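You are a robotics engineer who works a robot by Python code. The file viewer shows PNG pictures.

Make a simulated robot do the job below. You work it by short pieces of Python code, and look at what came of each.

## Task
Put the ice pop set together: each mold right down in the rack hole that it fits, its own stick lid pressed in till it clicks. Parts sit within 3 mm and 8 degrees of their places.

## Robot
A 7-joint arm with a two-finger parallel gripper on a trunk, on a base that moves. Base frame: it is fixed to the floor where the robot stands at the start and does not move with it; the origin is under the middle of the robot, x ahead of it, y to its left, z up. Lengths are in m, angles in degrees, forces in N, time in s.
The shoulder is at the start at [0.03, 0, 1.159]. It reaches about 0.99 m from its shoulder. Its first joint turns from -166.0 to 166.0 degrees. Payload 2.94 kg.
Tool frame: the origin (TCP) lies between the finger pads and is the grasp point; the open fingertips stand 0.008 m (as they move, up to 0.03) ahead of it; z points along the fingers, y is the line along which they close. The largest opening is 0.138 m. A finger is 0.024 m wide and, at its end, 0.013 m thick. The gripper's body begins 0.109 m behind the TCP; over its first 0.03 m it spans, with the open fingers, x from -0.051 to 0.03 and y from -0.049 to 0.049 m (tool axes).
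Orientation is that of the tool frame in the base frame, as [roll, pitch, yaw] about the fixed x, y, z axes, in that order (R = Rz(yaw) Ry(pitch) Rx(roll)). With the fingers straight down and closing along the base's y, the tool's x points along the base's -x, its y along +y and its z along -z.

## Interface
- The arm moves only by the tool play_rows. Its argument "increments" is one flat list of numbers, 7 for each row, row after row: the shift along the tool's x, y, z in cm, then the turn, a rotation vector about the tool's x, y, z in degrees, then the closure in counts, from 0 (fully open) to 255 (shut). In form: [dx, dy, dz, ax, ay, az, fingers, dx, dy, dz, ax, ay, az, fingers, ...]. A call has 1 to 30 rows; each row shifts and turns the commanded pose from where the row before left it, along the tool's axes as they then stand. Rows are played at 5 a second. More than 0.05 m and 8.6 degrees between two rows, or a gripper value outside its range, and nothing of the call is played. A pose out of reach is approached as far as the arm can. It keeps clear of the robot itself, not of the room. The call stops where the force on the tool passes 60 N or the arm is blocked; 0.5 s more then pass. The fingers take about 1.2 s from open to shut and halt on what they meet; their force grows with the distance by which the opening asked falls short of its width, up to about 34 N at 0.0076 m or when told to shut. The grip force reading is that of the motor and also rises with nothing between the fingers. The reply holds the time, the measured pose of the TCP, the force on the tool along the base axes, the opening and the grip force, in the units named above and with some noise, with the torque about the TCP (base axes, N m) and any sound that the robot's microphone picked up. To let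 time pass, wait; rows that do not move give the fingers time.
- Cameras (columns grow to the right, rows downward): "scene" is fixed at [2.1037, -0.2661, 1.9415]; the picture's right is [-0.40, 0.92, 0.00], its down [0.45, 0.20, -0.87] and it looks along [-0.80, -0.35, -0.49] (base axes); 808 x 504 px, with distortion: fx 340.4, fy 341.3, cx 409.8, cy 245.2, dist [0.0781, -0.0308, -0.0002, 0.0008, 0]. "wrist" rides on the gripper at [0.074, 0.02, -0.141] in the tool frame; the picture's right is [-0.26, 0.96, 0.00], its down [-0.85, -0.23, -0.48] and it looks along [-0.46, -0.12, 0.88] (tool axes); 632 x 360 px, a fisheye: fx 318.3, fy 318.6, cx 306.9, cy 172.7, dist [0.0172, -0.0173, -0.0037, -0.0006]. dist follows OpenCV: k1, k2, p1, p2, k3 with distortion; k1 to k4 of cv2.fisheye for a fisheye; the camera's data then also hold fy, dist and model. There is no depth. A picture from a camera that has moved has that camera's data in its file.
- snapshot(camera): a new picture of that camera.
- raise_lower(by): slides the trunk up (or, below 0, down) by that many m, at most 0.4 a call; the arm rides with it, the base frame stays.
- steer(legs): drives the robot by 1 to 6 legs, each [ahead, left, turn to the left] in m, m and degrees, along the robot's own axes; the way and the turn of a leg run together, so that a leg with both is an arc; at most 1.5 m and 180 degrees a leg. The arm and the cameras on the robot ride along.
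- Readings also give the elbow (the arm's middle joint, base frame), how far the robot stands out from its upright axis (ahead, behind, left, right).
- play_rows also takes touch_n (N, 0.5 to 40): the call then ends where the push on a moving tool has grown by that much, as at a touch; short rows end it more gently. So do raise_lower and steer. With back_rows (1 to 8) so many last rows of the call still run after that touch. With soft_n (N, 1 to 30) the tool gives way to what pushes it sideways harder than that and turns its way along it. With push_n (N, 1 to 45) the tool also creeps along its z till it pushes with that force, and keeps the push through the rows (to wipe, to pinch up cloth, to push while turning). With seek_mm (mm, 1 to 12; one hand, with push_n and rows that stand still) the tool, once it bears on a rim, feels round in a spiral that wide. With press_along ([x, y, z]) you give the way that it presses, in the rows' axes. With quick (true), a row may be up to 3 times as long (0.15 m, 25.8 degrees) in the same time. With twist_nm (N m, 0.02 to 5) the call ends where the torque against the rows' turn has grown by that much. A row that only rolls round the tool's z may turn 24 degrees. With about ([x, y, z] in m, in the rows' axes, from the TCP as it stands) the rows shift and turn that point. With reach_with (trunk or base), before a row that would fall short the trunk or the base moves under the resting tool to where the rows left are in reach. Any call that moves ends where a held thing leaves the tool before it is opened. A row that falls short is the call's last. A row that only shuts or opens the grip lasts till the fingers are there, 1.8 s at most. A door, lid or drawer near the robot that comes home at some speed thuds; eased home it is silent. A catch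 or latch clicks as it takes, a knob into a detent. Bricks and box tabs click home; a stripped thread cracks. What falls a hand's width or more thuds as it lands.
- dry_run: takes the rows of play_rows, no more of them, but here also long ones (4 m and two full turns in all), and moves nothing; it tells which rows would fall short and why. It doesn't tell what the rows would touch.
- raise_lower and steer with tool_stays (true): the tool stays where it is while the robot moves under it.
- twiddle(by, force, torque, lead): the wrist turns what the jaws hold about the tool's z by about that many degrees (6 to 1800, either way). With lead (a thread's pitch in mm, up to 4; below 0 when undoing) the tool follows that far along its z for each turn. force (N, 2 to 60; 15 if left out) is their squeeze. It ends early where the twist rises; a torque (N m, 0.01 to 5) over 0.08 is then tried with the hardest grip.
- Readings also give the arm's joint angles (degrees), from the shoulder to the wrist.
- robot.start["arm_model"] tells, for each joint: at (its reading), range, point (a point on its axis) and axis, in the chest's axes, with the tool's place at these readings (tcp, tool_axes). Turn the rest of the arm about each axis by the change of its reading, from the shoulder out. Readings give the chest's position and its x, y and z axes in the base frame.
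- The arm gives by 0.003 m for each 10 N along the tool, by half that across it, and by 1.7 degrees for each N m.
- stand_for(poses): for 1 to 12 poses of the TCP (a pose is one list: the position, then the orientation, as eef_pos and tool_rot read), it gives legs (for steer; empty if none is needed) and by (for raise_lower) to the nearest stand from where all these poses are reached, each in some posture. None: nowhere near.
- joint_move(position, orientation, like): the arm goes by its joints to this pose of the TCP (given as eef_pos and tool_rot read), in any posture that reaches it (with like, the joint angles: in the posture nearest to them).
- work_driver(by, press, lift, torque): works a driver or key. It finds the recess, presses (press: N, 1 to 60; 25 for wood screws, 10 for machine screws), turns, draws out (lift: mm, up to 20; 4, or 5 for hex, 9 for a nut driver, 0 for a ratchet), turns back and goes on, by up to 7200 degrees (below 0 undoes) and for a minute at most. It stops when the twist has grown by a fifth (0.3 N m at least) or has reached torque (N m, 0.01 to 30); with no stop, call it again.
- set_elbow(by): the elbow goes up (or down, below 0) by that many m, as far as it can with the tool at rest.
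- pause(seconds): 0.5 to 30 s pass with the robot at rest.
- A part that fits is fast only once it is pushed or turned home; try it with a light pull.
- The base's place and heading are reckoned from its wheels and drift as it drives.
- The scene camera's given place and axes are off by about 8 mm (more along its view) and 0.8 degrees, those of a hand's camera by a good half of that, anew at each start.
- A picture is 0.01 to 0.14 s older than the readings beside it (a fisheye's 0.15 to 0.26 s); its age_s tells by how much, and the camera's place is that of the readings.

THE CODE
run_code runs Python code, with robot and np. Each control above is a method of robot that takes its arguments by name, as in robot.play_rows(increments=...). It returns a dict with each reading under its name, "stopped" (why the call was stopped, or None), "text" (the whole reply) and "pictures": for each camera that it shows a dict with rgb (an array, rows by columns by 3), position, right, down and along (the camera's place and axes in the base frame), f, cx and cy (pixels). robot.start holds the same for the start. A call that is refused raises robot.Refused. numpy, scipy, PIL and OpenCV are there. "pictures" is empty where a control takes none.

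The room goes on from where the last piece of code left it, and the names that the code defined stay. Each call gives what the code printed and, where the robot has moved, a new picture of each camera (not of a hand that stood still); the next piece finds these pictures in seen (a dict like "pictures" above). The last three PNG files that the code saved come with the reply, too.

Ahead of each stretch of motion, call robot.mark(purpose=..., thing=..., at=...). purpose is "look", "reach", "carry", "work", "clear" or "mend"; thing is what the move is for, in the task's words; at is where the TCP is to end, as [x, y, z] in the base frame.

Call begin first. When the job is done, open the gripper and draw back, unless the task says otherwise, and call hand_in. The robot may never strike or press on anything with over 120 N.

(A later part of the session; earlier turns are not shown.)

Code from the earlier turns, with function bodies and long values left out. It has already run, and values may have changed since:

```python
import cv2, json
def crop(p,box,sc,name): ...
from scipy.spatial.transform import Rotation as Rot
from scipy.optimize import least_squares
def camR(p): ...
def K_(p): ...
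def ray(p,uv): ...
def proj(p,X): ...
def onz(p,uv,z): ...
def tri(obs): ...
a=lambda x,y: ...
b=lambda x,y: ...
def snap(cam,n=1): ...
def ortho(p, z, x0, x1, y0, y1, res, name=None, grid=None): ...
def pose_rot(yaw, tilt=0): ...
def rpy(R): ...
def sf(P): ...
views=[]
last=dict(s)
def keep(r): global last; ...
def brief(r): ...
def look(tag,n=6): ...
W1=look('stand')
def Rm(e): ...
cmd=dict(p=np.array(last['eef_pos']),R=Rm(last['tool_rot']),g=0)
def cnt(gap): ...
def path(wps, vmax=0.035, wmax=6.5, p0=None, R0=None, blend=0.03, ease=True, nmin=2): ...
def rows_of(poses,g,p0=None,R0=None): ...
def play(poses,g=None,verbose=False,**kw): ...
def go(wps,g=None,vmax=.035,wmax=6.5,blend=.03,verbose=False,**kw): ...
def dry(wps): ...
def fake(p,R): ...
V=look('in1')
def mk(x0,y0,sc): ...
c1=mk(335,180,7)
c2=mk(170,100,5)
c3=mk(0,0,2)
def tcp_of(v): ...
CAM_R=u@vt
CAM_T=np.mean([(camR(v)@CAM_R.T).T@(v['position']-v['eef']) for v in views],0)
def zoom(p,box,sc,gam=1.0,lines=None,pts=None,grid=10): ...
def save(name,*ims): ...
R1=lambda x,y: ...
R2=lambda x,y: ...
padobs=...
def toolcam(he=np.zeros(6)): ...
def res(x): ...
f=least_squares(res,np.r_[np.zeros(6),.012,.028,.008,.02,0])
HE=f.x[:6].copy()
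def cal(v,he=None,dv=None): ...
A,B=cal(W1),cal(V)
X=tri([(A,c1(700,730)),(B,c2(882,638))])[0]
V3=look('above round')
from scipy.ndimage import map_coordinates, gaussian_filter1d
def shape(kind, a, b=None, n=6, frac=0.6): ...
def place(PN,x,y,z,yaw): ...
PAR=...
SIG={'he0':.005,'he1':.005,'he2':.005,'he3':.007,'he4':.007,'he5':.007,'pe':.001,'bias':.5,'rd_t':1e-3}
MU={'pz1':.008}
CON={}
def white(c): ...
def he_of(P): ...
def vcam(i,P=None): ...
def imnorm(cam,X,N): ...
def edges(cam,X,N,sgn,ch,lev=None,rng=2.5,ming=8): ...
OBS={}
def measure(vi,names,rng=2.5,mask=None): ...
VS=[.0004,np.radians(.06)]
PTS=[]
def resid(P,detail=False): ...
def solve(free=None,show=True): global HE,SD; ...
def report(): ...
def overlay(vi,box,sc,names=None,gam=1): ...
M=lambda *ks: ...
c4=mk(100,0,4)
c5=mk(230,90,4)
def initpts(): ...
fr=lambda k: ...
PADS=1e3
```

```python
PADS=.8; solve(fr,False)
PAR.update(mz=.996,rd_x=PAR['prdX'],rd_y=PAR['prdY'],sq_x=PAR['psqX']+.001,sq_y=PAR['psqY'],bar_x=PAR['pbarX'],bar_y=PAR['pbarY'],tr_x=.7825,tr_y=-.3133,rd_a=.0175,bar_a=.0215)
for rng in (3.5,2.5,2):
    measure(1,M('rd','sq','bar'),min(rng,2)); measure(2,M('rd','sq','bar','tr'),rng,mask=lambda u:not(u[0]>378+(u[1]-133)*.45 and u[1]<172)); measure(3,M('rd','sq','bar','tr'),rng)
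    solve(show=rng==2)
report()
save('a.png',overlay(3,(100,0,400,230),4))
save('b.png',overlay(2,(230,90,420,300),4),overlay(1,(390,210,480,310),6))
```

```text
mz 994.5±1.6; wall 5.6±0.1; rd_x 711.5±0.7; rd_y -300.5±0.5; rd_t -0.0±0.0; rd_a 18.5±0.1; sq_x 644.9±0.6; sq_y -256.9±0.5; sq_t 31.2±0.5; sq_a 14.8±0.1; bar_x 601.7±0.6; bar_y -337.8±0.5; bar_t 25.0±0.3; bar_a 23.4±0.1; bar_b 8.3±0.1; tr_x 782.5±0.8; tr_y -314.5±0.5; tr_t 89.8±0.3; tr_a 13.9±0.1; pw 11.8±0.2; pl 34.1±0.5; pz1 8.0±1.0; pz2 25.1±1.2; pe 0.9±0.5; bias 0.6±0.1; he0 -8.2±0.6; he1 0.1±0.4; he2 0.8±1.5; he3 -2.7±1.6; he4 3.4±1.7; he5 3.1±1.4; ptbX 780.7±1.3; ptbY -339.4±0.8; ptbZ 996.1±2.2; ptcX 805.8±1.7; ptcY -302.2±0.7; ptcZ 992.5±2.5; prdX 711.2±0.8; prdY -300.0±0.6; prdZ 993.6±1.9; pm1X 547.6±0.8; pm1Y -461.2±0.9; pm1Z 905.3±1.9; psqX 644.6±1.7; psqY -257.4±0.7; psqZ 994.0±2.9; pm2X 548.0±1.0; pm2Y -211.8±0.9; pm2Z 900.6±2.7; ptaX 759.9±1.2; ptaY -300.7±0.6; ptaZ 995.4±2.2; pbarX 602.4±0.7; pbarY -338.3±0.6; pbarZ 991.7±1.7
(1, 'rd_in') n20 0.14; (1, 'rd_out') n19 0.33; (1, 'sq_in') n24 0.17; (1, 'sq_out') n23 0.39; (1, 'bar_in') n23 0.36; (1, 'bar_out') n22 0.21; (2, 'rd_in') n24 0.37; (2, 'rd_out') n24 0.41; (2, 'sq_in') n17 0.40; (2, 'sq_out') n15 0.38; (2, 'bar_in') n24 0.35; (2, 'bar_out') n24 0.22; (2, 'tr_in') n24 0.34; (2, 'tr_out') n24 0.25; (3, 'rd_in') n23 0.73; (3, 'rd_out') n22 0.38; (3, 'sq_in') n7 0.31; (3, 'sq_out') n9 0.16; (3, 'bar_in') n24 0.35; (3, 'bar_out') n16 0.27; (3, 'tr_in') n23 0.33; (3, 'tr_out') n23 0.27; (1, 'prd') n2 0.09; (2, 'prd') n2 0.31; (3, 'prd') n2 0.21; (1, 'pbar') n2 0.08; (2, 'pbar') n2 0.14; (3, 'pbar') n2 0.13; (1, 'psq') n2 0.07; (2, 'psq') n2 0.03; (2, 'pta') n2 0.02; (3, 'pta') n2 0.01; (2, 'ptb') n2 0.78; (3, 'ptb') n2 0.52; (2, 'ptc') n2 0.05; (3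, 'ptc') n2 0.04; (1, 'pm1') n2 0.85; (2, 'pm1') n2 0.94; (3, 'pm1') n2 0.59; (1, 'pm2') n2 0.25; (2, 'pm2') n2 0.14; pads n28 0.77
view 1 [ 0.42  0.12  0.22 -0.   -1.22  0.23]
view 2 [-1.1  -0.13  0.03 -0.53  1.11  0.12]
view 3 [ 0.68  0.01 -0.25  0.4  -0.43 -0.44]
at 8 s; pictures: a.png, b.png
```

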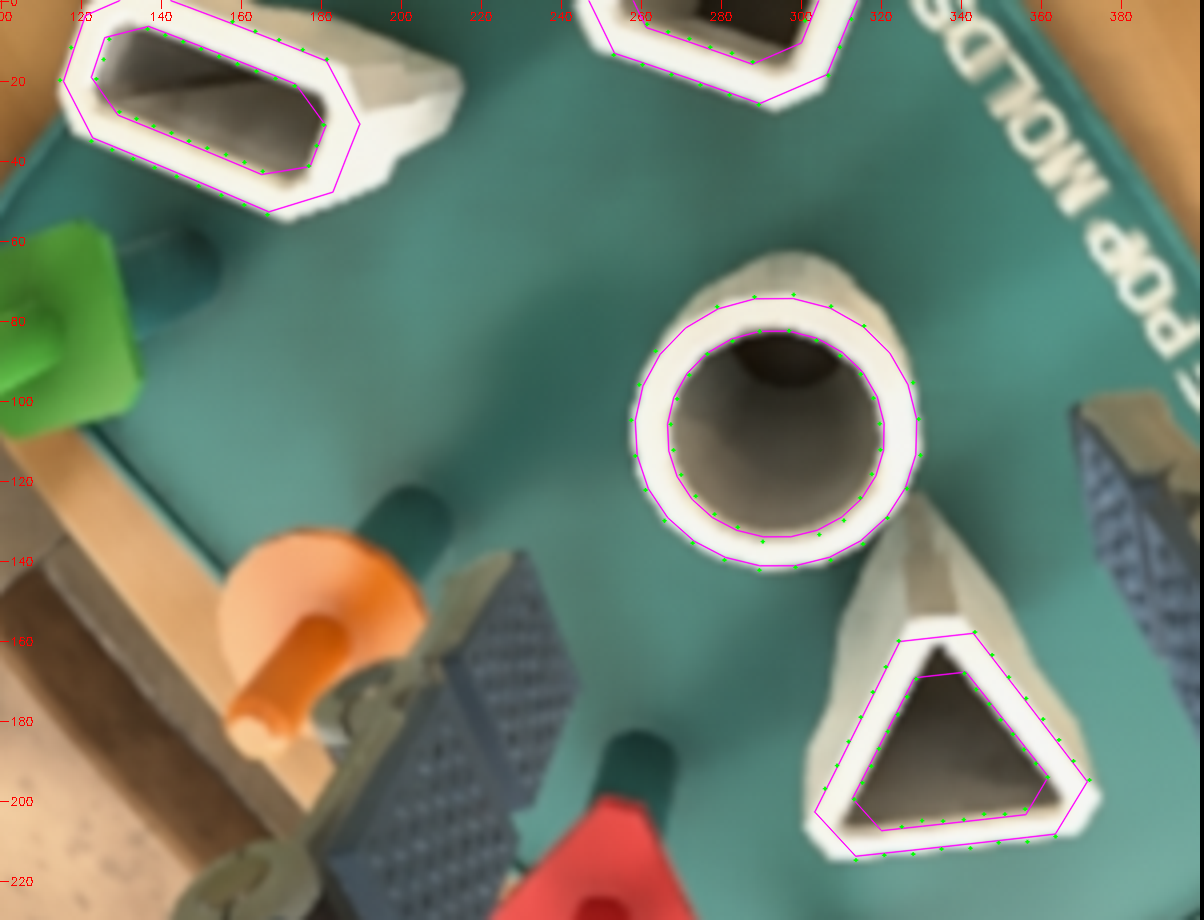

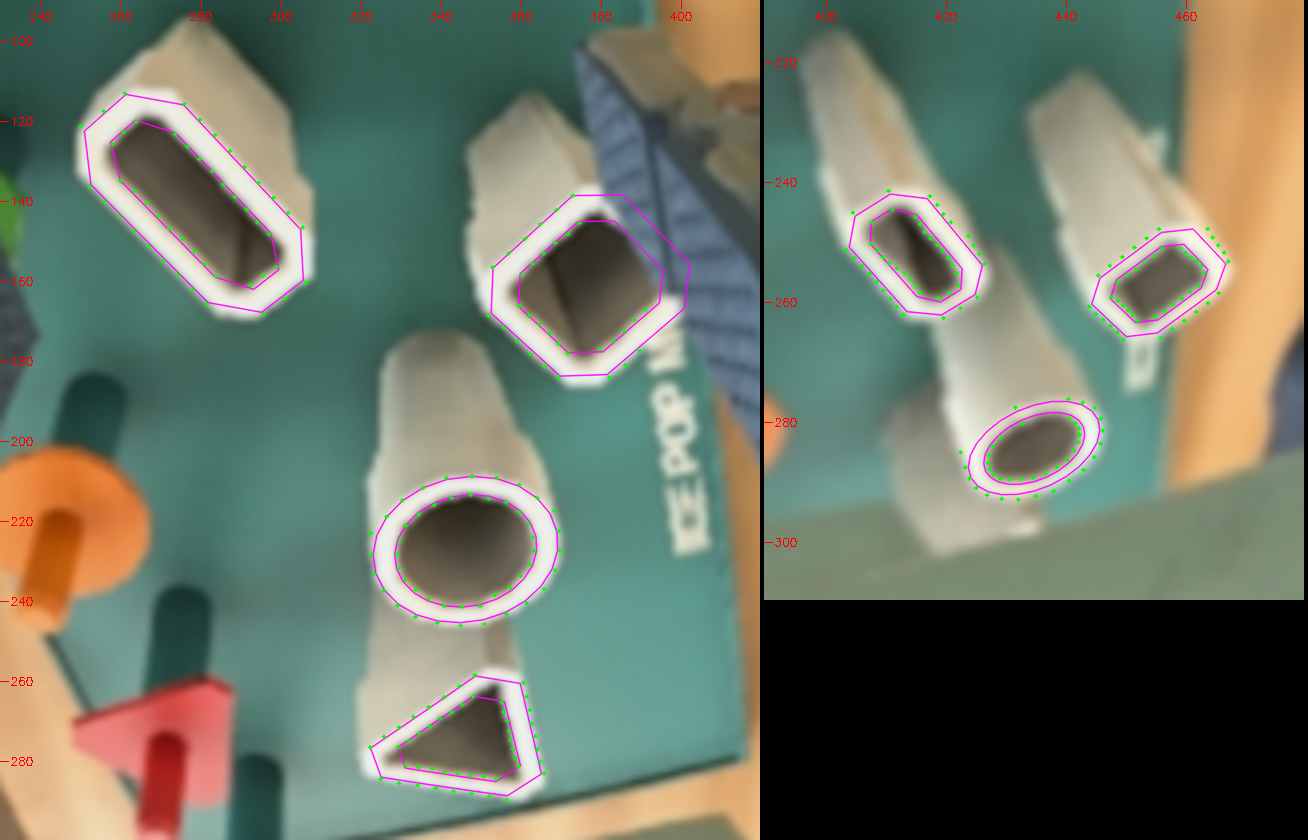

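```python
print(tcp_of(V3)[0],rpy(tcp_of(V3)[1]))
q=robot.snapshot(camera='wrist')['pictures']['wrist']; print(tcp_of(q)[0],rpy(tcp_of(q)[1]),q['age_s'])
def shift(a,b,box):
    f=lambda p:cv2.cvtColor(p['rgb'],cv2.COLOR_RGB2GRAY)[box[1]:box[3],box[0]:box[2]].astype(np.float32)
    w=np.eye(2,3,dtype=np.float32); return cv2.findTransformECC(f(a),f(b),w,cv2.MOTION_TRANSLATION)[1][:,2]
print(shift(V3,q,(250,55,365,220)))
for i in range(2):
    r=keep(robot.pause(seconds=.5)); q=robot.snapshot(camera='wrist')['pictures']['wrist']
    print(r['clock'],r['eef_pos'],r['tool_rot'],tcp_of(q)[0],rpy(tcp_of(q)[1]),shift(V3,q,(250,55,365,220)),r['joint angles'],r['chest position'])
```

```text
[ 0.7186 -0.2979  1.0611] [-179.8451    0.0252  157.9043]
[ 0.7186 -0.2979  1.0611] [-179.8451    0.0252  157.9043] 0.241
[0.0015 0.0021]
8.2 [0.7197, -0.2977, 1.0599] [-179.9, 0.1, 157.9] [ 0.7186 -0.2977  1.0612] [-179.8749    0.0892  157.97  ] [-0.998  -0.1548] [-3.7, 49.9, -35.9, 58.5, 27.1, 78.9, -4.9] [0.0766, -0.1513, 1.1596]
8.7 [0.7197, -0.2978, 1.0599] [-179.9, 0.1, 157.9] [ 0.7186 -0.2978  1.0613] [-179.8748    0.0867  157.9739] [-0.9205 -0.1432] [-3.7, 49.9, -35.9, 58.5, 27.1, 78.9, -4.9] [0.0766, -0.1513, 1.1596]
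at 9 s; pictures: scene, wrist
```

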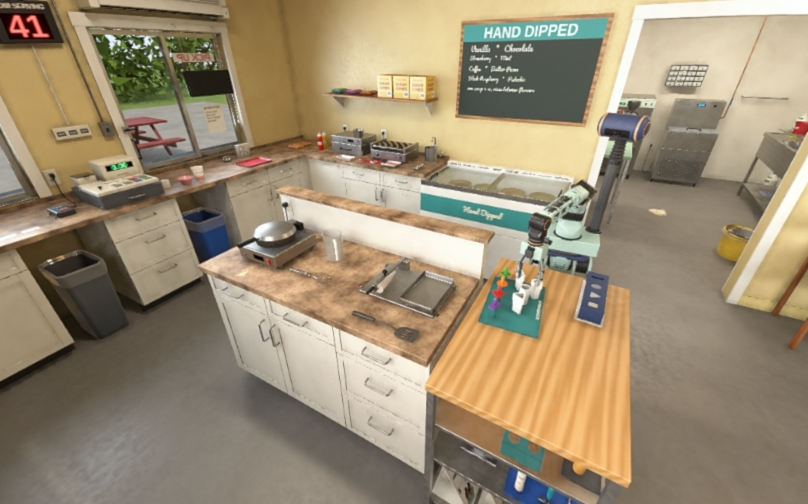

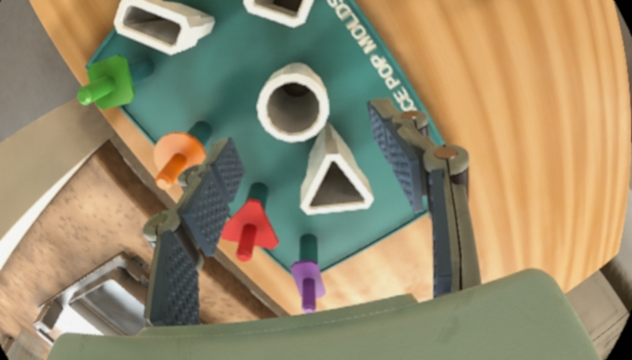

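```python
views.pop(); V3=look('above round')
VS[:]=[.0007,np.radians(.08)]
for rng in (2.5,2):
    measure(1,M('rd','sq','bar'),min(rng,2)); measure(2,M('rd','sq','bar','tr'),rng,mask=lambda u:not(u[0]>378+(u[1]-133)*.45 and u[1]<172)); measure(3,M('rd','sq','bar','tr'),rng)
    PTS[:]=[p for p in PTS if p[0]=='pm2']
    for k in list(PAR):
        if k[-1] in 'XYZ' and not k.startswith('pm2'): PAR.pop(k)
    solve(show=rng==2)
report()
def ring(k,off,z,cam,n=8,frac=.85): 
    l=proj(cam,place(shape(k,PAR[k+'_a']+off,PAR.get(k+'_b',0)+off,n,frac),PAR[k+'_x'],PAR[k+'_y'],z,PAR[k+'_t'])[0]); return np.r_[l,l[:1]]
ims=[]
for vi,box,sc in((2,(300,160,380,255),9),(1,(405,235,460,300),12)):
    cam=vcam(vi); ims.append(zoom(cam,box,sc,1,[ring('rd',PAR['wall'],PAR['mz']-.026,cam),ring('rd',-.001,PAR['mz']-.09,cam)]))
save('a.png',*ims)
cam=vcam(3); save('b.png',zoom(cam,(105,0,225,70),10,1,[ring('bar',PAR['wall'],PAR['mz']-.026,cam),ring('bar',-.001,PAR['mz']-.09,cam)]))
```

```text
mz 994.1±1.7; wall 5.6±0.1; rd_x 711.3±0.9; rd_y -300.8±0.7; rd_t -0.0±0.0; rd_a 18.5±0.1; sq_x 644.7±0.8; sq_y -257.1±0.6; sq_t 31.3±0.5; sq_a 14.8±0.1; bar_x 601.4±0.8; bar_y -338.1±0.6; bar_t 25.0±0.3; bar_a 23.4±0.1; bar_b 8.3±0.1; tr_x 782.1±1.1; tr_y -314.7±0.7; tr_t 89.6±0.3; tr_a 13.8±0.1; pw 11.8±0.2; pl 34.1±0.5; pz1 8.0±1.0; pz2 25.0±1.2; pe 0.9±0.5; bias 0.6±0.1; he0 -8.5±0.6; he1 0.2±0.4; he2 0.9±1.6; he3 -1.8±2.1; he4 2.4±2.1; he5 2.8±1.5; pm2X 547.6±1.1; pm2Y -212.2±1.1; pm2Z 900.5±2.8
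(1, 'rd_in') n20 0.17; (1, 'rd_out') n19 0.32; (1, 'sq_in') n24 0.17; (1, 'sq_out') n23 0.35; (1, 'bar_in') n23 0.35; (1, 'bar_out') n22 0.21; (2, 'rd_in') n24 0.40; (2, 'rd_out') n24 0.40; (2, 'sq_in') n17 0.40; (2, 'sq_out') n15 0.35; (2, 'bar_in') n24 0.33; (2, 'bar_out') n24 0.24; (2, 'tr_in') n24 0.35; (2, 'tr_out') n24 0.27; (3, 'rd_in') n23 0.65; (3, 'rd_out') n22 0.42; (3, 'sq_in') n8 0.30; (3, 'sq_out') n9 0.13; (3, 'bar_in') n20 0.50; (3, 'bar_out') n16 0.28; (3, 'tr_in') n23 0.31; (3, 'tr_out') n23 0.32; (1, 'pm2') n2 0.24; (2, 'pm2') n2 0.13; pads n28 0.76
view 1 [ 0.58  0.21  0.42  0.15 -1.2   0.06]
view 2 [-1.4  -0.33 -0.03 -0.45  0.73  0.61]
view 3 [ 0.82  0.12 -0.39  0.11 -0.11 -0.76]
at 9 s; pictures: a.png, b.png
```

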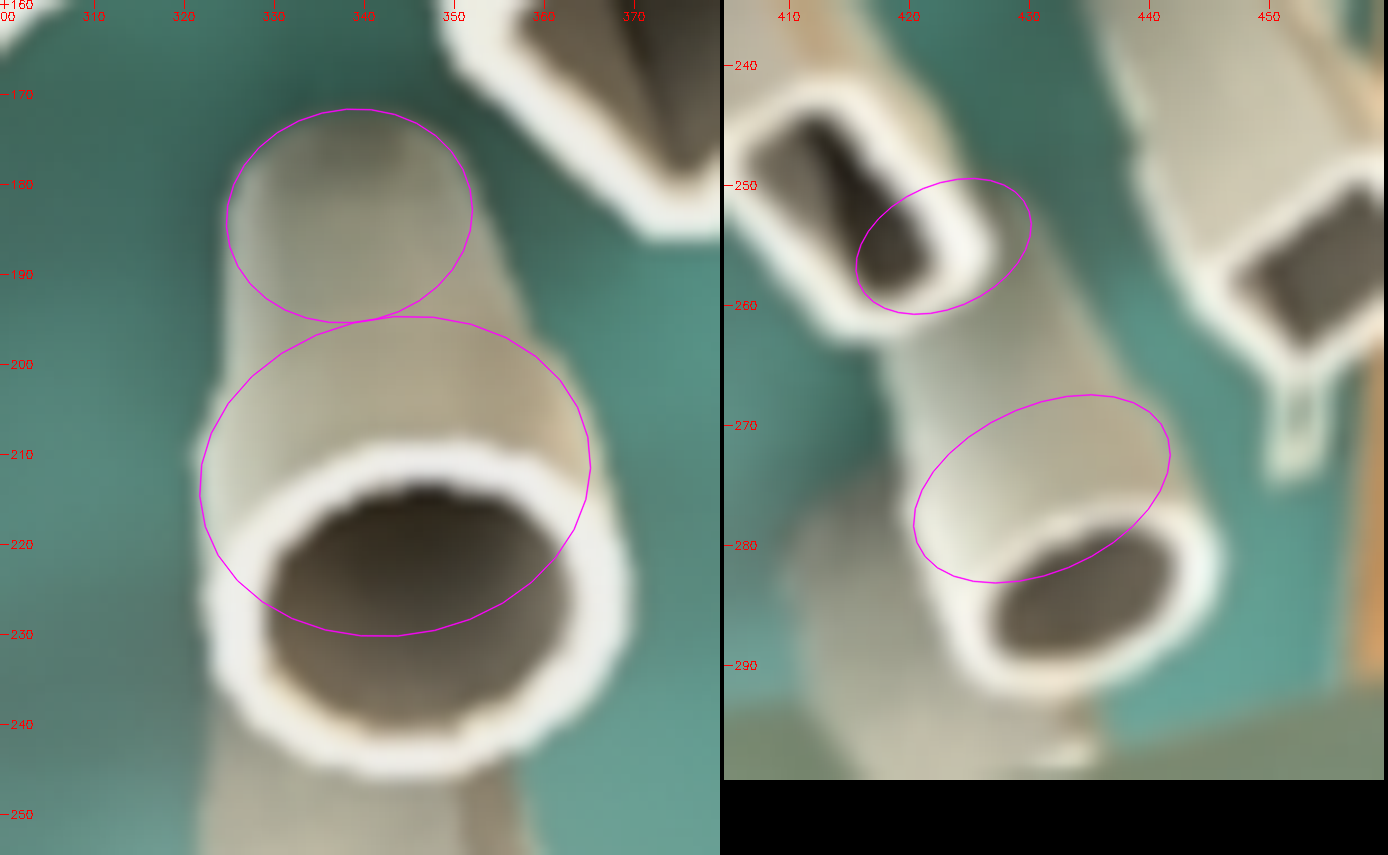

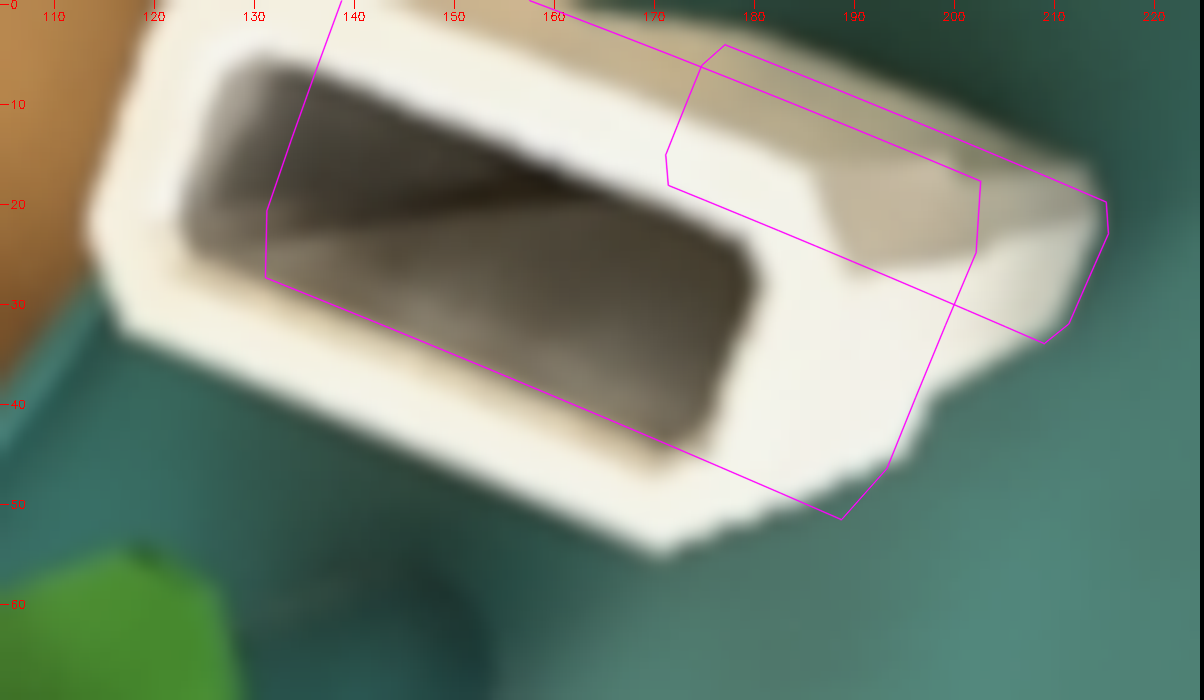

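```python
def tcpv(i=-1):
    i%=len(views); p,R=tcp_of(views[i]); d=np.array([PAR.get('v%d_%d'%(i,j),0.) for j in range(6)]); return p+d[:3],Rot.from_rotvec(d[3:]).as_matrix()@R
def sync(i=-1):
    cmd['p'],cmd['R']=tcpv(i)
def settle(tag,n=6):
    keep(robot.pause(seconds=.5)); v=look(tag,n); p,R=tcp_of(v); print(len(views)-1,tag,'tcp',p,'rpy',rpy(R),'F',last['contact_force'],'gap',last['finger_gap'],'ff',last['finger_force']); return v
def grip(g,n=1,**kw): return play([(cmd['p'],cmd['R'])]*n,g,**kw)
sync()
T=[PAR['rd_x'],PAR['rd_y'],1.0025]
robot.mark(purpose='reach',thing='round mold',at=[float(x) for x in T])
r=go([([T[0],T[1],1.035],pose_rot(-22)),(T,pose_rot(-22))],g=cnt(.072),vmax=.018,blend=.015)
V4=settle('at round')
measure(4,M('rd','tr'),4); save('a.png',overlay(4,(160,60,470,300),4,M('rd','tr')))
```

```text
t 10.0 pos [0.7087, -0.3017, 1.0002] rot [180.0, 0.0, 157.9] F [0.0, -0.3, 0.2] T [-0.03, -0.02, -0.01] gap 0.0723 ff 0.1 stop None
  err mm [-2.6 -0.9 -2.3] deg [ 0.  -0.  -0.1] q [-4.9, 51.6, -35.9, 66.2, 29.1, 70.7, -7.8]
4 at round tcp [ 0.709  -0.3027  1.0015] rpy [-179.9443    0.1274  157.8705] F [-0.4, -0.6, -0.8] gap 0.0723 ff 0.0
at 11 s; pictures: scene, wrist, a.png
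```

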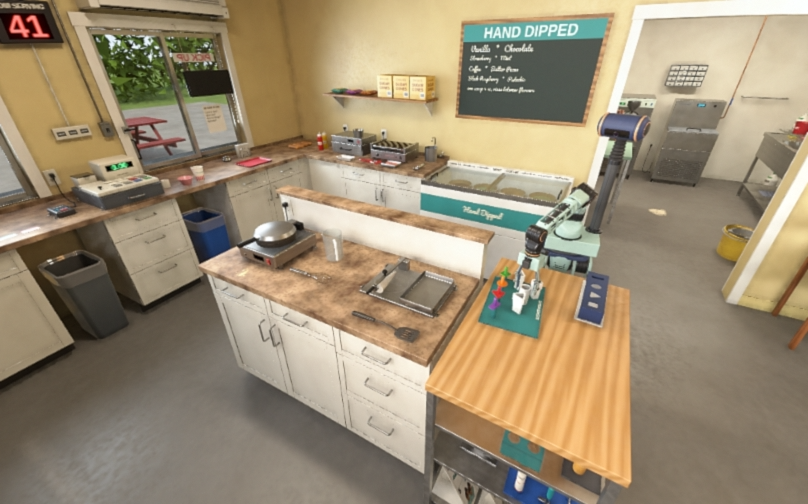

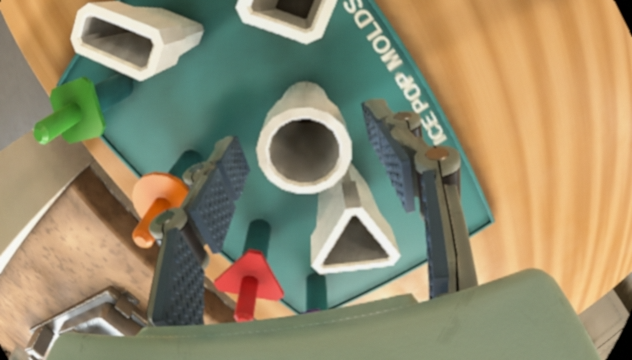

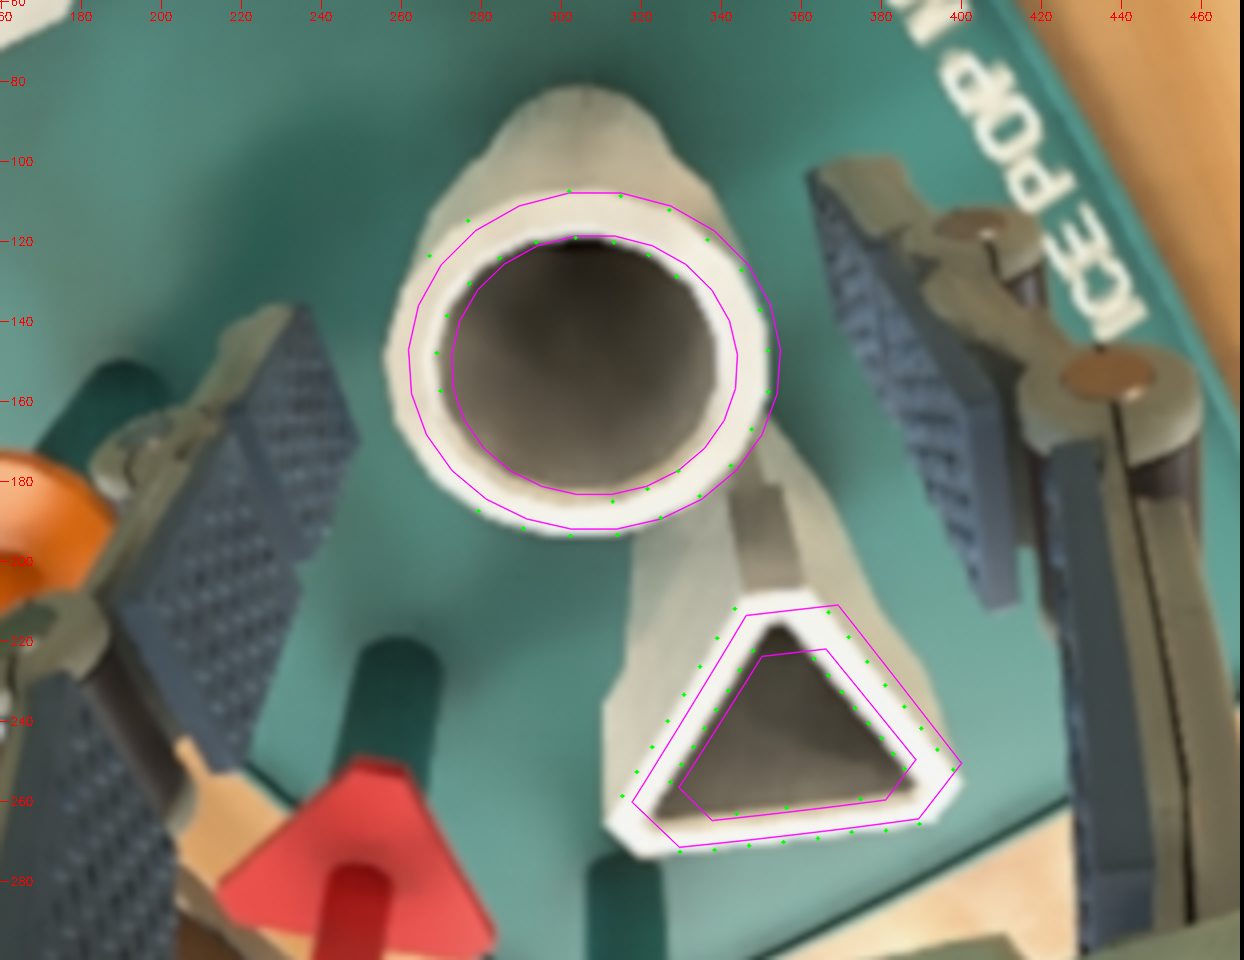

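```python
VS[:]=[.001,np.radians(.08)]
for k in SIG:
    if k[0]=='v': SIG[k]=VS[int(k[-1])>2]
PAR['v4_1']=.002; PAR['v4_0']=.0005
for rng in (4,2.5,2):
    measure(4,M('rd','tr','sq','bar'),rng); solve(show=rng==2)
report()
for i in range(1,5):
    print(i,'fit',tcpv(i)[0],'cam-fit',((tcp_of(views[i])[0]-tcpv(i)[0])*1e3).round(1),'eef-fit',((views[i]['eef']-tcpv(i)[0])*1e3).round(1))
p,R=tcpv(4); print('mold in tool',R.T@(np.array([PAR['rd_x'],PAR['rd_y'],PAR['mz']])-p))
```

```text
mz 994.7±1.7; wall 5.5±0.1; rd_x 710.4±0.9; rd_y -301.3±0.7; rd_t 0.0±0.0; rd_a 18.5±0.1; sq_x 644.0±0.8; sq_y -257.7±0.7; sq_t 31.3±0.4; sq_a 14.9±0.1; bar_x 600.8±0.8; bar_y -338.5±0.7; bar_t 24.9±0.2; bar_a 23.4±0.1; bar_b 8.4±0.1; tr_x 781.1±1.1; tr_y -315.3±0.7; tr_t 89.6±0.2; tr_a 13.9±0.1; pw 11.8±0.2; pl 34.2±0.5; pz1 8.0±1.0; pz2 25.0±1.2; pe 0.9±0.5; bias 0.6±0.1; he0 -8.6±0.6; he1 0.3±0.4; he2 0.8±1.6; he3 -1.1±2.1; he4 1.8±2.0; he5 2.8±1.5; pm2X 547.0±1.2; pm2Y -212.8±1.1; pm2Z 901.4±2.8
(1, 'rd_in') n20 0.17; (1, 'rd_out') n19 0.30; (1, 'sq_in') n24 0.17; (1, 'sq_out') n23 0.34; (1, 'bar_in') n23 0.34; (1, 'bar_out') n22 0.20; (2, 'rd_in') n24 0.39; (2, 'rd_out') n24 0.41; (2, 'sq_in') n17 0.39; (2, 'sq_out') n15 0.33; (2, 'bar_in') n24 0.34; (2, 'bar_out') n24 0.24; (2, 'tr_in') n24 0.31; (2, 'tr_out') n24 0.31; (3, 'rd_in') n23 0.65; (3, 'rd_out') n22 0.40; (3, 'sq_in') n8 0.35; (3, 'sq_out') n9 0.12; (3, 'bar_in') n20 0.51; (3, 'bar_out') n16 0.25; (3, 'tr_in') n23 0.32; (3, 'tr_out') n23 0.32; (4, 'rd_in') n17 0.98; (4, 'rd_out') n20 0.39; (4, 'tr_in') n19 0.59; (4, 'tr_out') n24 0.25; (4, 'sq_out') n9 0.10; (4, 'bar_in') n14 0.45; (4, 'bar_out') n20 0.20; (1, 'pm2') n2 0.23; (2, 'pm2') n2 0.12; pads n28 0.76
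view 1 [ 0.94  0.25  0.72  0.05 -1.09 -0.09]
view 2 [-1.81 -0.78  0.26 -0.39  0.7   0.33]
view 3 [ 0.19 -0.55 -0.36 -0.08  0.06 -1.27]
view 4 [ 0.68  1.07 -0.63  0.23 -0.21  0.8 ]
1 fit [ 0.2414 -0.446   1.2615] cam-fit [-0.9 -0.3 -0.7] eef-fit [-1.3 -0.2 -1. ]
2 fit [ 0.5687 -0.3065  1.1108] cam-fit [ 1.8  0.8 -0.3] eef-fit [ 1.3  1.  -0.7]
3 fit [ 0.7188 -0.2983  1.0609] cam-fit [-0.2  0.5  0.4] eef-fit [ 0.9  0.5 -1. ]
4 fit [ 0.7097 -0.3016  1.0009] cam-fit [-0.7 -1.1  0.6] eef-fit [-0.9 -0.  -0.5]
mold in tool [-0.0006  0.0005  0.0062]
at 11 s; pictures: none, as the robot has not moved
```

```python
sync()
r=grip(cnt(.038))
V5=settle('round gripped')
PAR.update(rk_x=.5645,rk_y=-.0065,rk_z=.967,rk_t=-5.5,rk_p=.078,rk_l=.16,rk_w=.046,rk_th=.003,Hrd_a=.0208,Hsq_a=.0172,Htr_a=.016,Hbar_a=.0255,Hbar_b=.0108,bias2=0.)
SIG['bias2']=.3; MU['bias2']=.3; SIG['rk_th']=.001; MU['rk_th']=.0035
HI=dict(bar=-1.5,rd=-.5,tr=.5,sq=1.5); HT=dict(bar=90,rd=0,tr=-90,sq=0)
def hole(k,P=None):
    P=PAR if P is None else P; t=np.radians(P['rk_t']); d=HI[k]*P['rk_p']+P['H'+k+'_u']; e=P['H'+k+'_w']
    return P['rk_x']+d*np.cos(t)-e*np.sin(t),P['rk_y']+d*np.sin(t)+e*np.cos(t),P['rk_z'],P['rk_t']+HT[k]+P['H'+k+'_t']
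red=lambda c:c[...,0]*.6+c[...,1]*.4
for k in HI:
    for e,sg in(('_u',.0005),('_w',.0005),('_t',2. if k!='rd' else .001)): PAR['H'+k+e]=0.; SIG['H'+k+e]=sg
    CON['H'+k+'_n']=dict(f=lambda P,k=k:place(shape(k,P['H'+k+'_a'],P.get('H'+k+'_b')),*hole(k,P)),sgn=-1,ch=red,side=-1,b='bias2')
    CON['H'+k+'_f']=dict(f=lambda P,k=k:place(shape(k,P['H'+k+'_a'],P.get('H'+k+'_b')),*(np.array(hole(k,P))-[0,0,P['rk_th'],0])),sgn=-1,ch=red,side=1,b='bias2')
def rect(l,w,nl=24,nw=6):
    P=[];N=[]
    for sg in(1,-1):
        for u in np.linspace(-.85,.85,nw): P.append([sg*l,sg*w*u]);N.append([sg,0])
        for u in np.linspace(.95,-.95,nl): P.append([sg*l*u,sg*w]);N.append([0,sg])
    return np.array(P),np.array(N,float)
CON['rk_f']=dict(f=lambda P:place(rect(P['rk_l'],P['rk_w']),P['rk_x'],P['rk_y'],P['rk_z'],P['rk_t']),sgn=1,ch=red,side=1,b='bias2')
def rk_n(P):
    p,n=rect(P['rk_l']*.9,P['rk_w']); m=n[:,0]==0; return place((p[m],n[m]),P['rk_x'],P['rk_y'],P['rk_z']-P['rk_th'],P['rk_t'])
CON['rk_n']=dict(f=rk_n,sgn=1,ch=red,side=-1,b='bias2')
H=lambda *ks:['H'+k+e for k in ks for e in('_n','_f')]
RK=['rk_f','rk_n']
save('a.png',overlay(2,(490,0,610,185),5,H('rd','tr','sq')+RK),overlay(1,(520,90,600,160),8,H('bar')+RK))
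```

```text
t 11.5 pos [0.7087, -0.3014, 1.0005] rot [179.9, -0.1, 158.0] F [-0.4, 0.3, 0.1] T [0.03, 0.02, -0.02] gap 0.0486 ff 31.6 stop None
  err mm [-1.   0.2 -0.4] deg [0.22 0.16 0.08] q [-4.7, 51.7, -35.8, 66.0, 29.2, 71.0, -7.8]
5 round gripped tcp [ 0.7102 -0.3023  1.0009] rpy [179.9167  -0.0301 157.8293] F [-0.2, -0.6, -0.1] gap 0.0486 ff 32.4
at 12 s; pictures: scene, wrist, a.png
```

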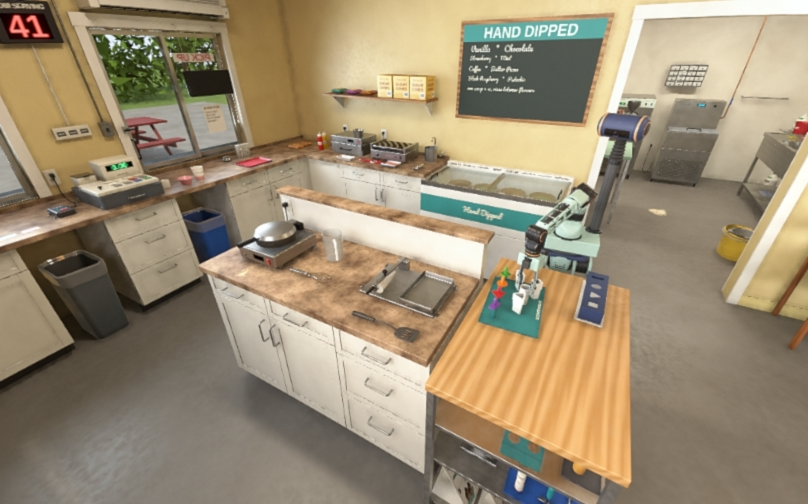

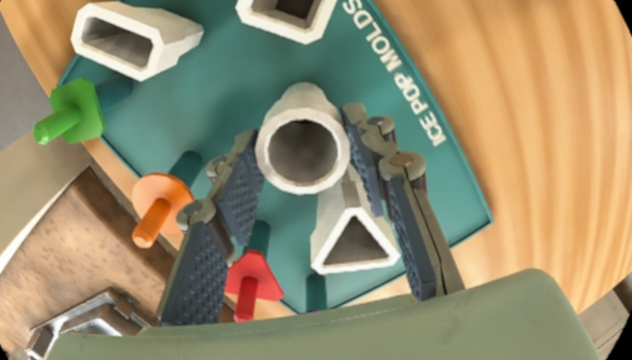

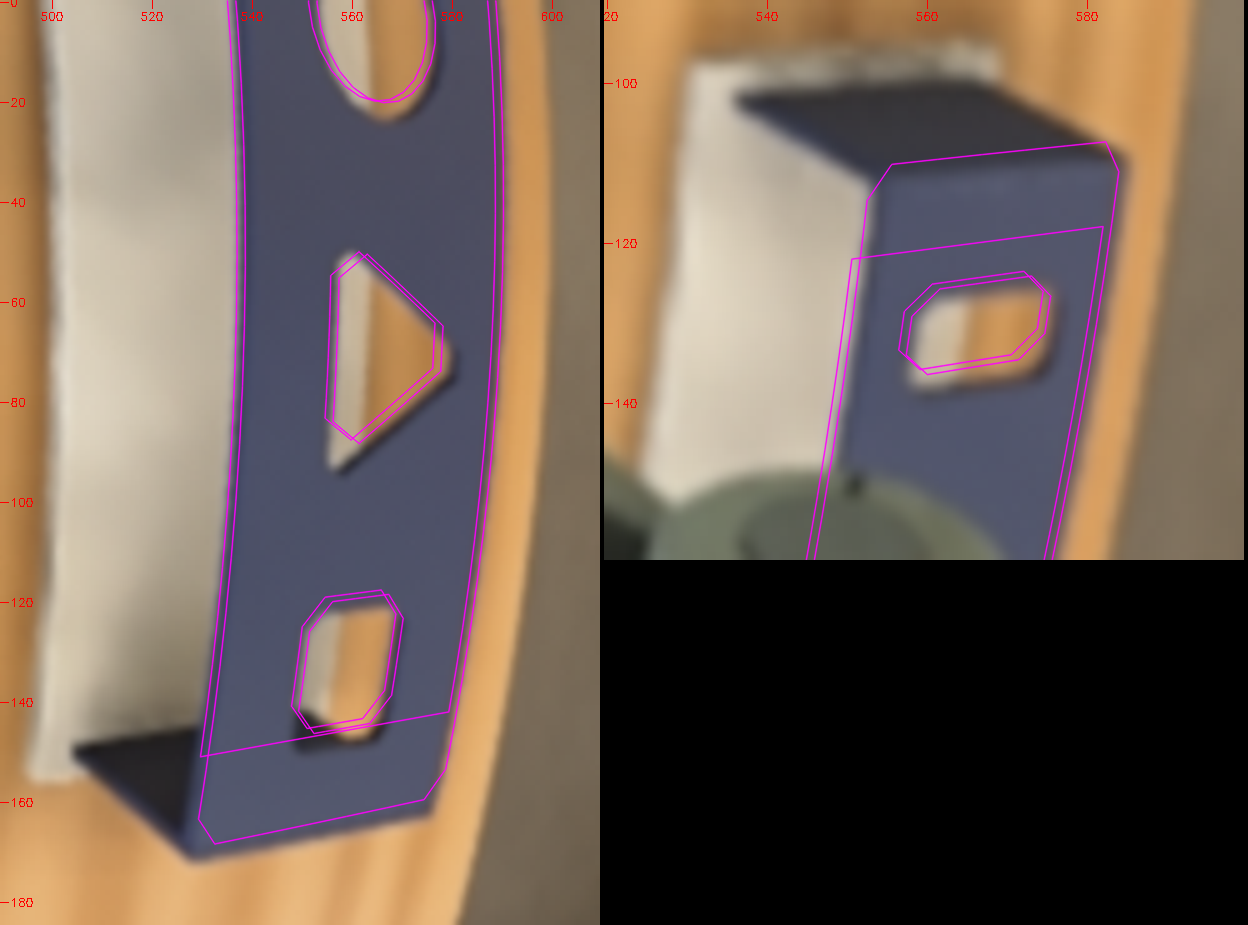

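```python
PAR['rk_x']+=.004
robot.mark(purpose='carry',thing='round mold to the round rack hole',at=[0.53,-0.003,1.0])
p=cmd['p']
r=go([([p[0],p[1],1.115],pose_rot(-22)),([.535,-.075,1.095],pose_rot(-5.5))],vmax=.035,blend=.035)
V6=settle('round near rack')
save('a.png',overlay(6,(200,0,632,300),3,H('rd','tr','sq','bar')+RK))
```

```text
t 15.3 pos [0.534, -0.0746, 1.0971] rot [179.9, -0.5, 174.6] F [-0.9, 0.3, -0.3] T [-0.02, -0.04, 0.03] gap 0.0486 ff 32.2 stop None
  err mm [-1.   0.4  2.1] deg [0.15 0.49 0.1 ] q [-40.9, 15.0, -36.1, 105.3, 10.2, 63.3, 6.3]
6 round near rack tcp [ 0.5351 -0.0749  1.0975] rpy [179.8254  -0.4158 174.7354] F [0.3, 0.1, 0.0] gap 0.0486 ff 31.6
at 16 s; pictures: scene, wrist, a.png
```

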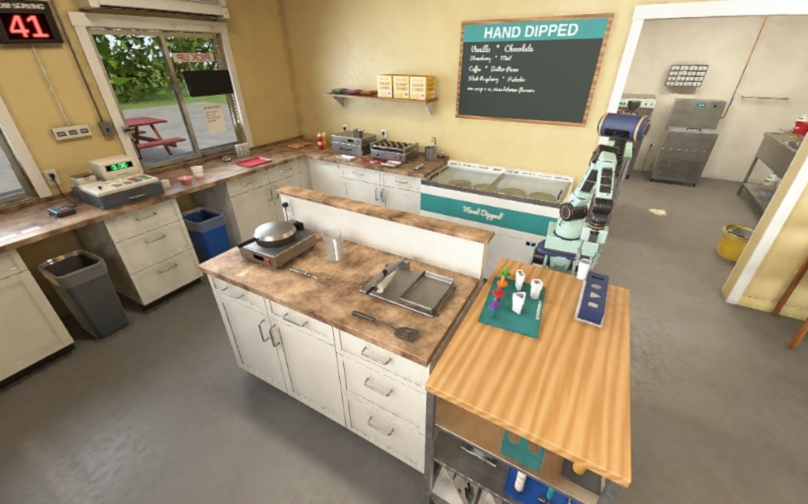

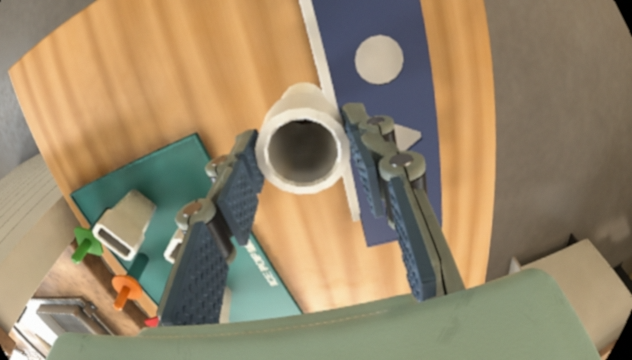

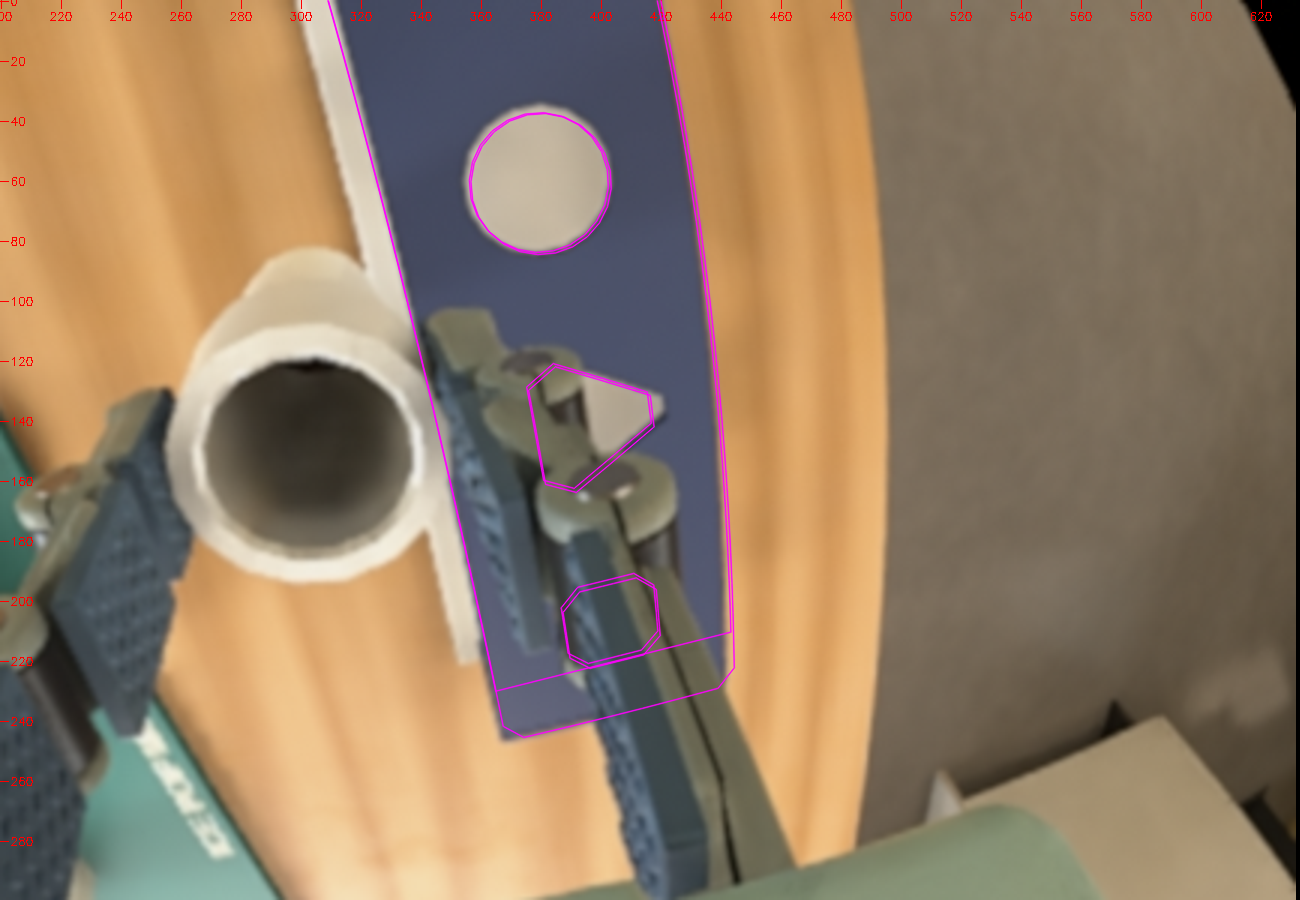

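```python
def setprior():
    for i,v in enumerate(views):
        if 'v%d_0'%i in PAR:
            p,R=tcp_of(v); d=np.r_[(v['eef']-p)/2,Rot.from_matrix(Rm(v['rot'])@R.T).as_rotvec()/2]
            for j in range(6): MU['v%d_%d'%(i,j)]=d[j]; SIG['v%d_%d'%(i,j)]=(.0006,np.radians(.07))[j>2]*(2 if i<3 else 1)
def poly_out(*polys):
    polys=[np.array(p,np.float32) for p in polys]
    return lambda u:all(cv2.pointPolygonTest(p,(float(u[0]),float(u[1])),False)<0 for p in polys)
HAND48=[(150,330),(172,205),(200,160),(232,125),(258,118),(280,80),(325,76),(340,98),(368,97),(398,116),(400,146),(430,156),(432,190),(470,285),(545,262),(632,360),(40,360)]
m48=poly_out(HAND48)
def bigsolve(show=True):
    setprior(); solve(show=show)
for rng in (3,2):
    measure(1,H('bar')+RK,2.5,lambda u:u[1]<145); measure(2,H('rd','tr','sq')+RK,rng,lambda u:not(u[0]<560 and 138<u[1]<160))
    measure(6,H('rd','tr')+RK+M('bar'),rng,m48); bigsolve(rng==2)
report()
save('a.png',overlay(6,(60,0,480,300),3)); save('b.png',overlay(2,(490,0,610,185),5,H('rd','tr','sq')+RK),overlay(1,(520,90,600,160),8,H('bar')+RK))
print(hole('rd'))
print('mold shift in picture',shift(V4,V5,(266,112,342,190)),shift(V5,V6,(266,112,342,190)))
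save('c.png',*[zoom(v,(245,70,365,200),4) for v in (V4,V5,V6)])
```

```text
mz 994.1±1.6; wall 5.6±0.1; rd_x 710.3±0.7; rd_y -301.3±0.5; rd_t 0.0±0.0; rd_a 18.5±0.1; sq_x 643.8±0.6; sq_y -257.7±0.5; sq_t 31.3±0.4; sq_a 14.8±0.1; bar_x 600.6±0.6; bar_y -338.7±0.5; bar_t 25.0±0.2; bar_a 23.4±0.1; bar_b 8.4±0.1; tr_x 780.9±0.8; tr_y -315.3±0.6; tr_t 89.7±0.2; tr_a 13.8±0.1; pw 11.7±0.2; pl 34.2±0.5; pz1 8.0±1.0; pz2 25.0±1.2; pe 0.8±0.5; bias 0.6±0.1; he0 -8.8±0.6; he1 0.4±0.4; he2 0.8±1.6; he3 -0.1±2.0; he4 1.0±1.8; he5 2.2±1.4; pm2X 546.3±1.0; pm2Y -213.1±0.9; pm2Z 901.2±2.8; rk_x 566.7±0.9; rk_y -7.5±0.7; rk_z 968.5±2.0; rk_t -6.4±0.1; rk_p 78.0±0.3; rk_l 160.5±0.7; rk_w 45.1±0.3; rk_th 4.6±0.6; Hrd_a 21.9±0.2; Hsq_a 18.0±0.4; Htr_a 17.2±0.2; Hbar_a 26.5±0.8; Hbar_b 11.6±0.4; bias2 0.1±0.2; Hbar_u 0.1±0.5; Hbar_w 0.0±0.4; Hbar_t -0.1±1.1; Hrd_u -0.1±0.4; Hrd_w -0.1±0.2; Hrd_t 0.0±0.0; Htr_u -0.1±0.3; Htr_w 0.0±0.2; Htr_t 0.1±0.6; Hsq_u 0.1±0.4; Hsq_w 0.0±0.3; Hsq_t 0.0±1.2
(1, 'rd_in') n20 0.19; (1, 'rd_out') n19 0.31; (1, 'sq_in') n24 0.17; (1, 'sq_out') n23 0.36; (1, 'bar_in') n23 0.35; (1, 'bar_out') n22 0.21; (2, 'rd_in') n24 0.39; (2, 'rd_out') n24 0.40; (2, 'sq_in') n17 0.36; (2, 'sq_out') n15 0.33; (2, 'bar_in') n24 0.32; (2, 'bar_out') n24 0.25; (2, 'tr_in') n24 0.32; (2, 'tr_out') n24 0.29; (3, 'rd_in') n23 0.65; (3, 'rd_out') n22 0.40; (3, 'sq_in') n8 0.33; (3, 'sq_out') n9 0.11; (3, 'bar_in') n20 0.50; (3, 'bar_out') n16 0.28; (3, 'tr_in') n23 0.32; (3, 'tr_out') n23 0.33; (4, 'rd_in') n17 0.97; (4, 'rd_out') n20 0.38; (4, 'tr_in') n19 0.60; (4, 'tr_out') n24 0.25; (4, 'sq_out') n9 0.11; (4, 'bar_in') n14 0.35; (4, 'bar_out') n20 0.30; (1, 'Hbar_n') n12 0.07; (1, 'Hbar_f') n12 0.07; (1, 'rk_f') n6 0.08; (1, 'rk_n') n4 0.05; (2, 'Hrd_n') n5 0.11; (2, 'Hrd_f')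 n7 0.11; (2, 'Htr_n') n8 0.08; (2, 'Htr_f') n16 0.11; (2, 'Hsq_n') n9 0.08; (2, 'Hsq_f') n7 0.02; (2, 'rk_f') n21 0.08; (2, 'rk_n') n13 0.09; (6, 'Hrd_n') n11 0.14; (6, 'Hrd_f') n15 0.12; (6, 'Htr_n') n4 0.11; (6, 'Htr_f') n3 0.13; (6, 'rk_f') n21 0.12; (6, 'rk_n') n6 0.15; (6, 'bar_in') n24 0.44; (6, 'bar_out') n24 0.21; (1, 'pm2') n2 0.14; (2, 'pm2') n2 0.08; pads n28 0.75
view 1 [ 0.63  0.35  0.48 -1.41 -2.81  0.75]
view 2 [-2.   -0.42  0.56 -2.72  2.16  0.36]
view 3 [ 0.1  -0.51 -0.75 -0.03  0.16 -1.11]
view 4 [ 0.48  1.11 -0.97 -0.07  0.08  0.89]
view 6 [-0.35  0.03 -0.01 -0.22  0.67 -1.69]
(np.float64(0.5278396813549655), np.float64(-0.0031685485804847113), np.float64(0.9685086092124803), np.float64(-6.383039991655091))
mold shift in picture [-1.5928  0.5828] [-0.2408 -0.0124]
at 16 s; pictures: a.png, b.png, c.png
```

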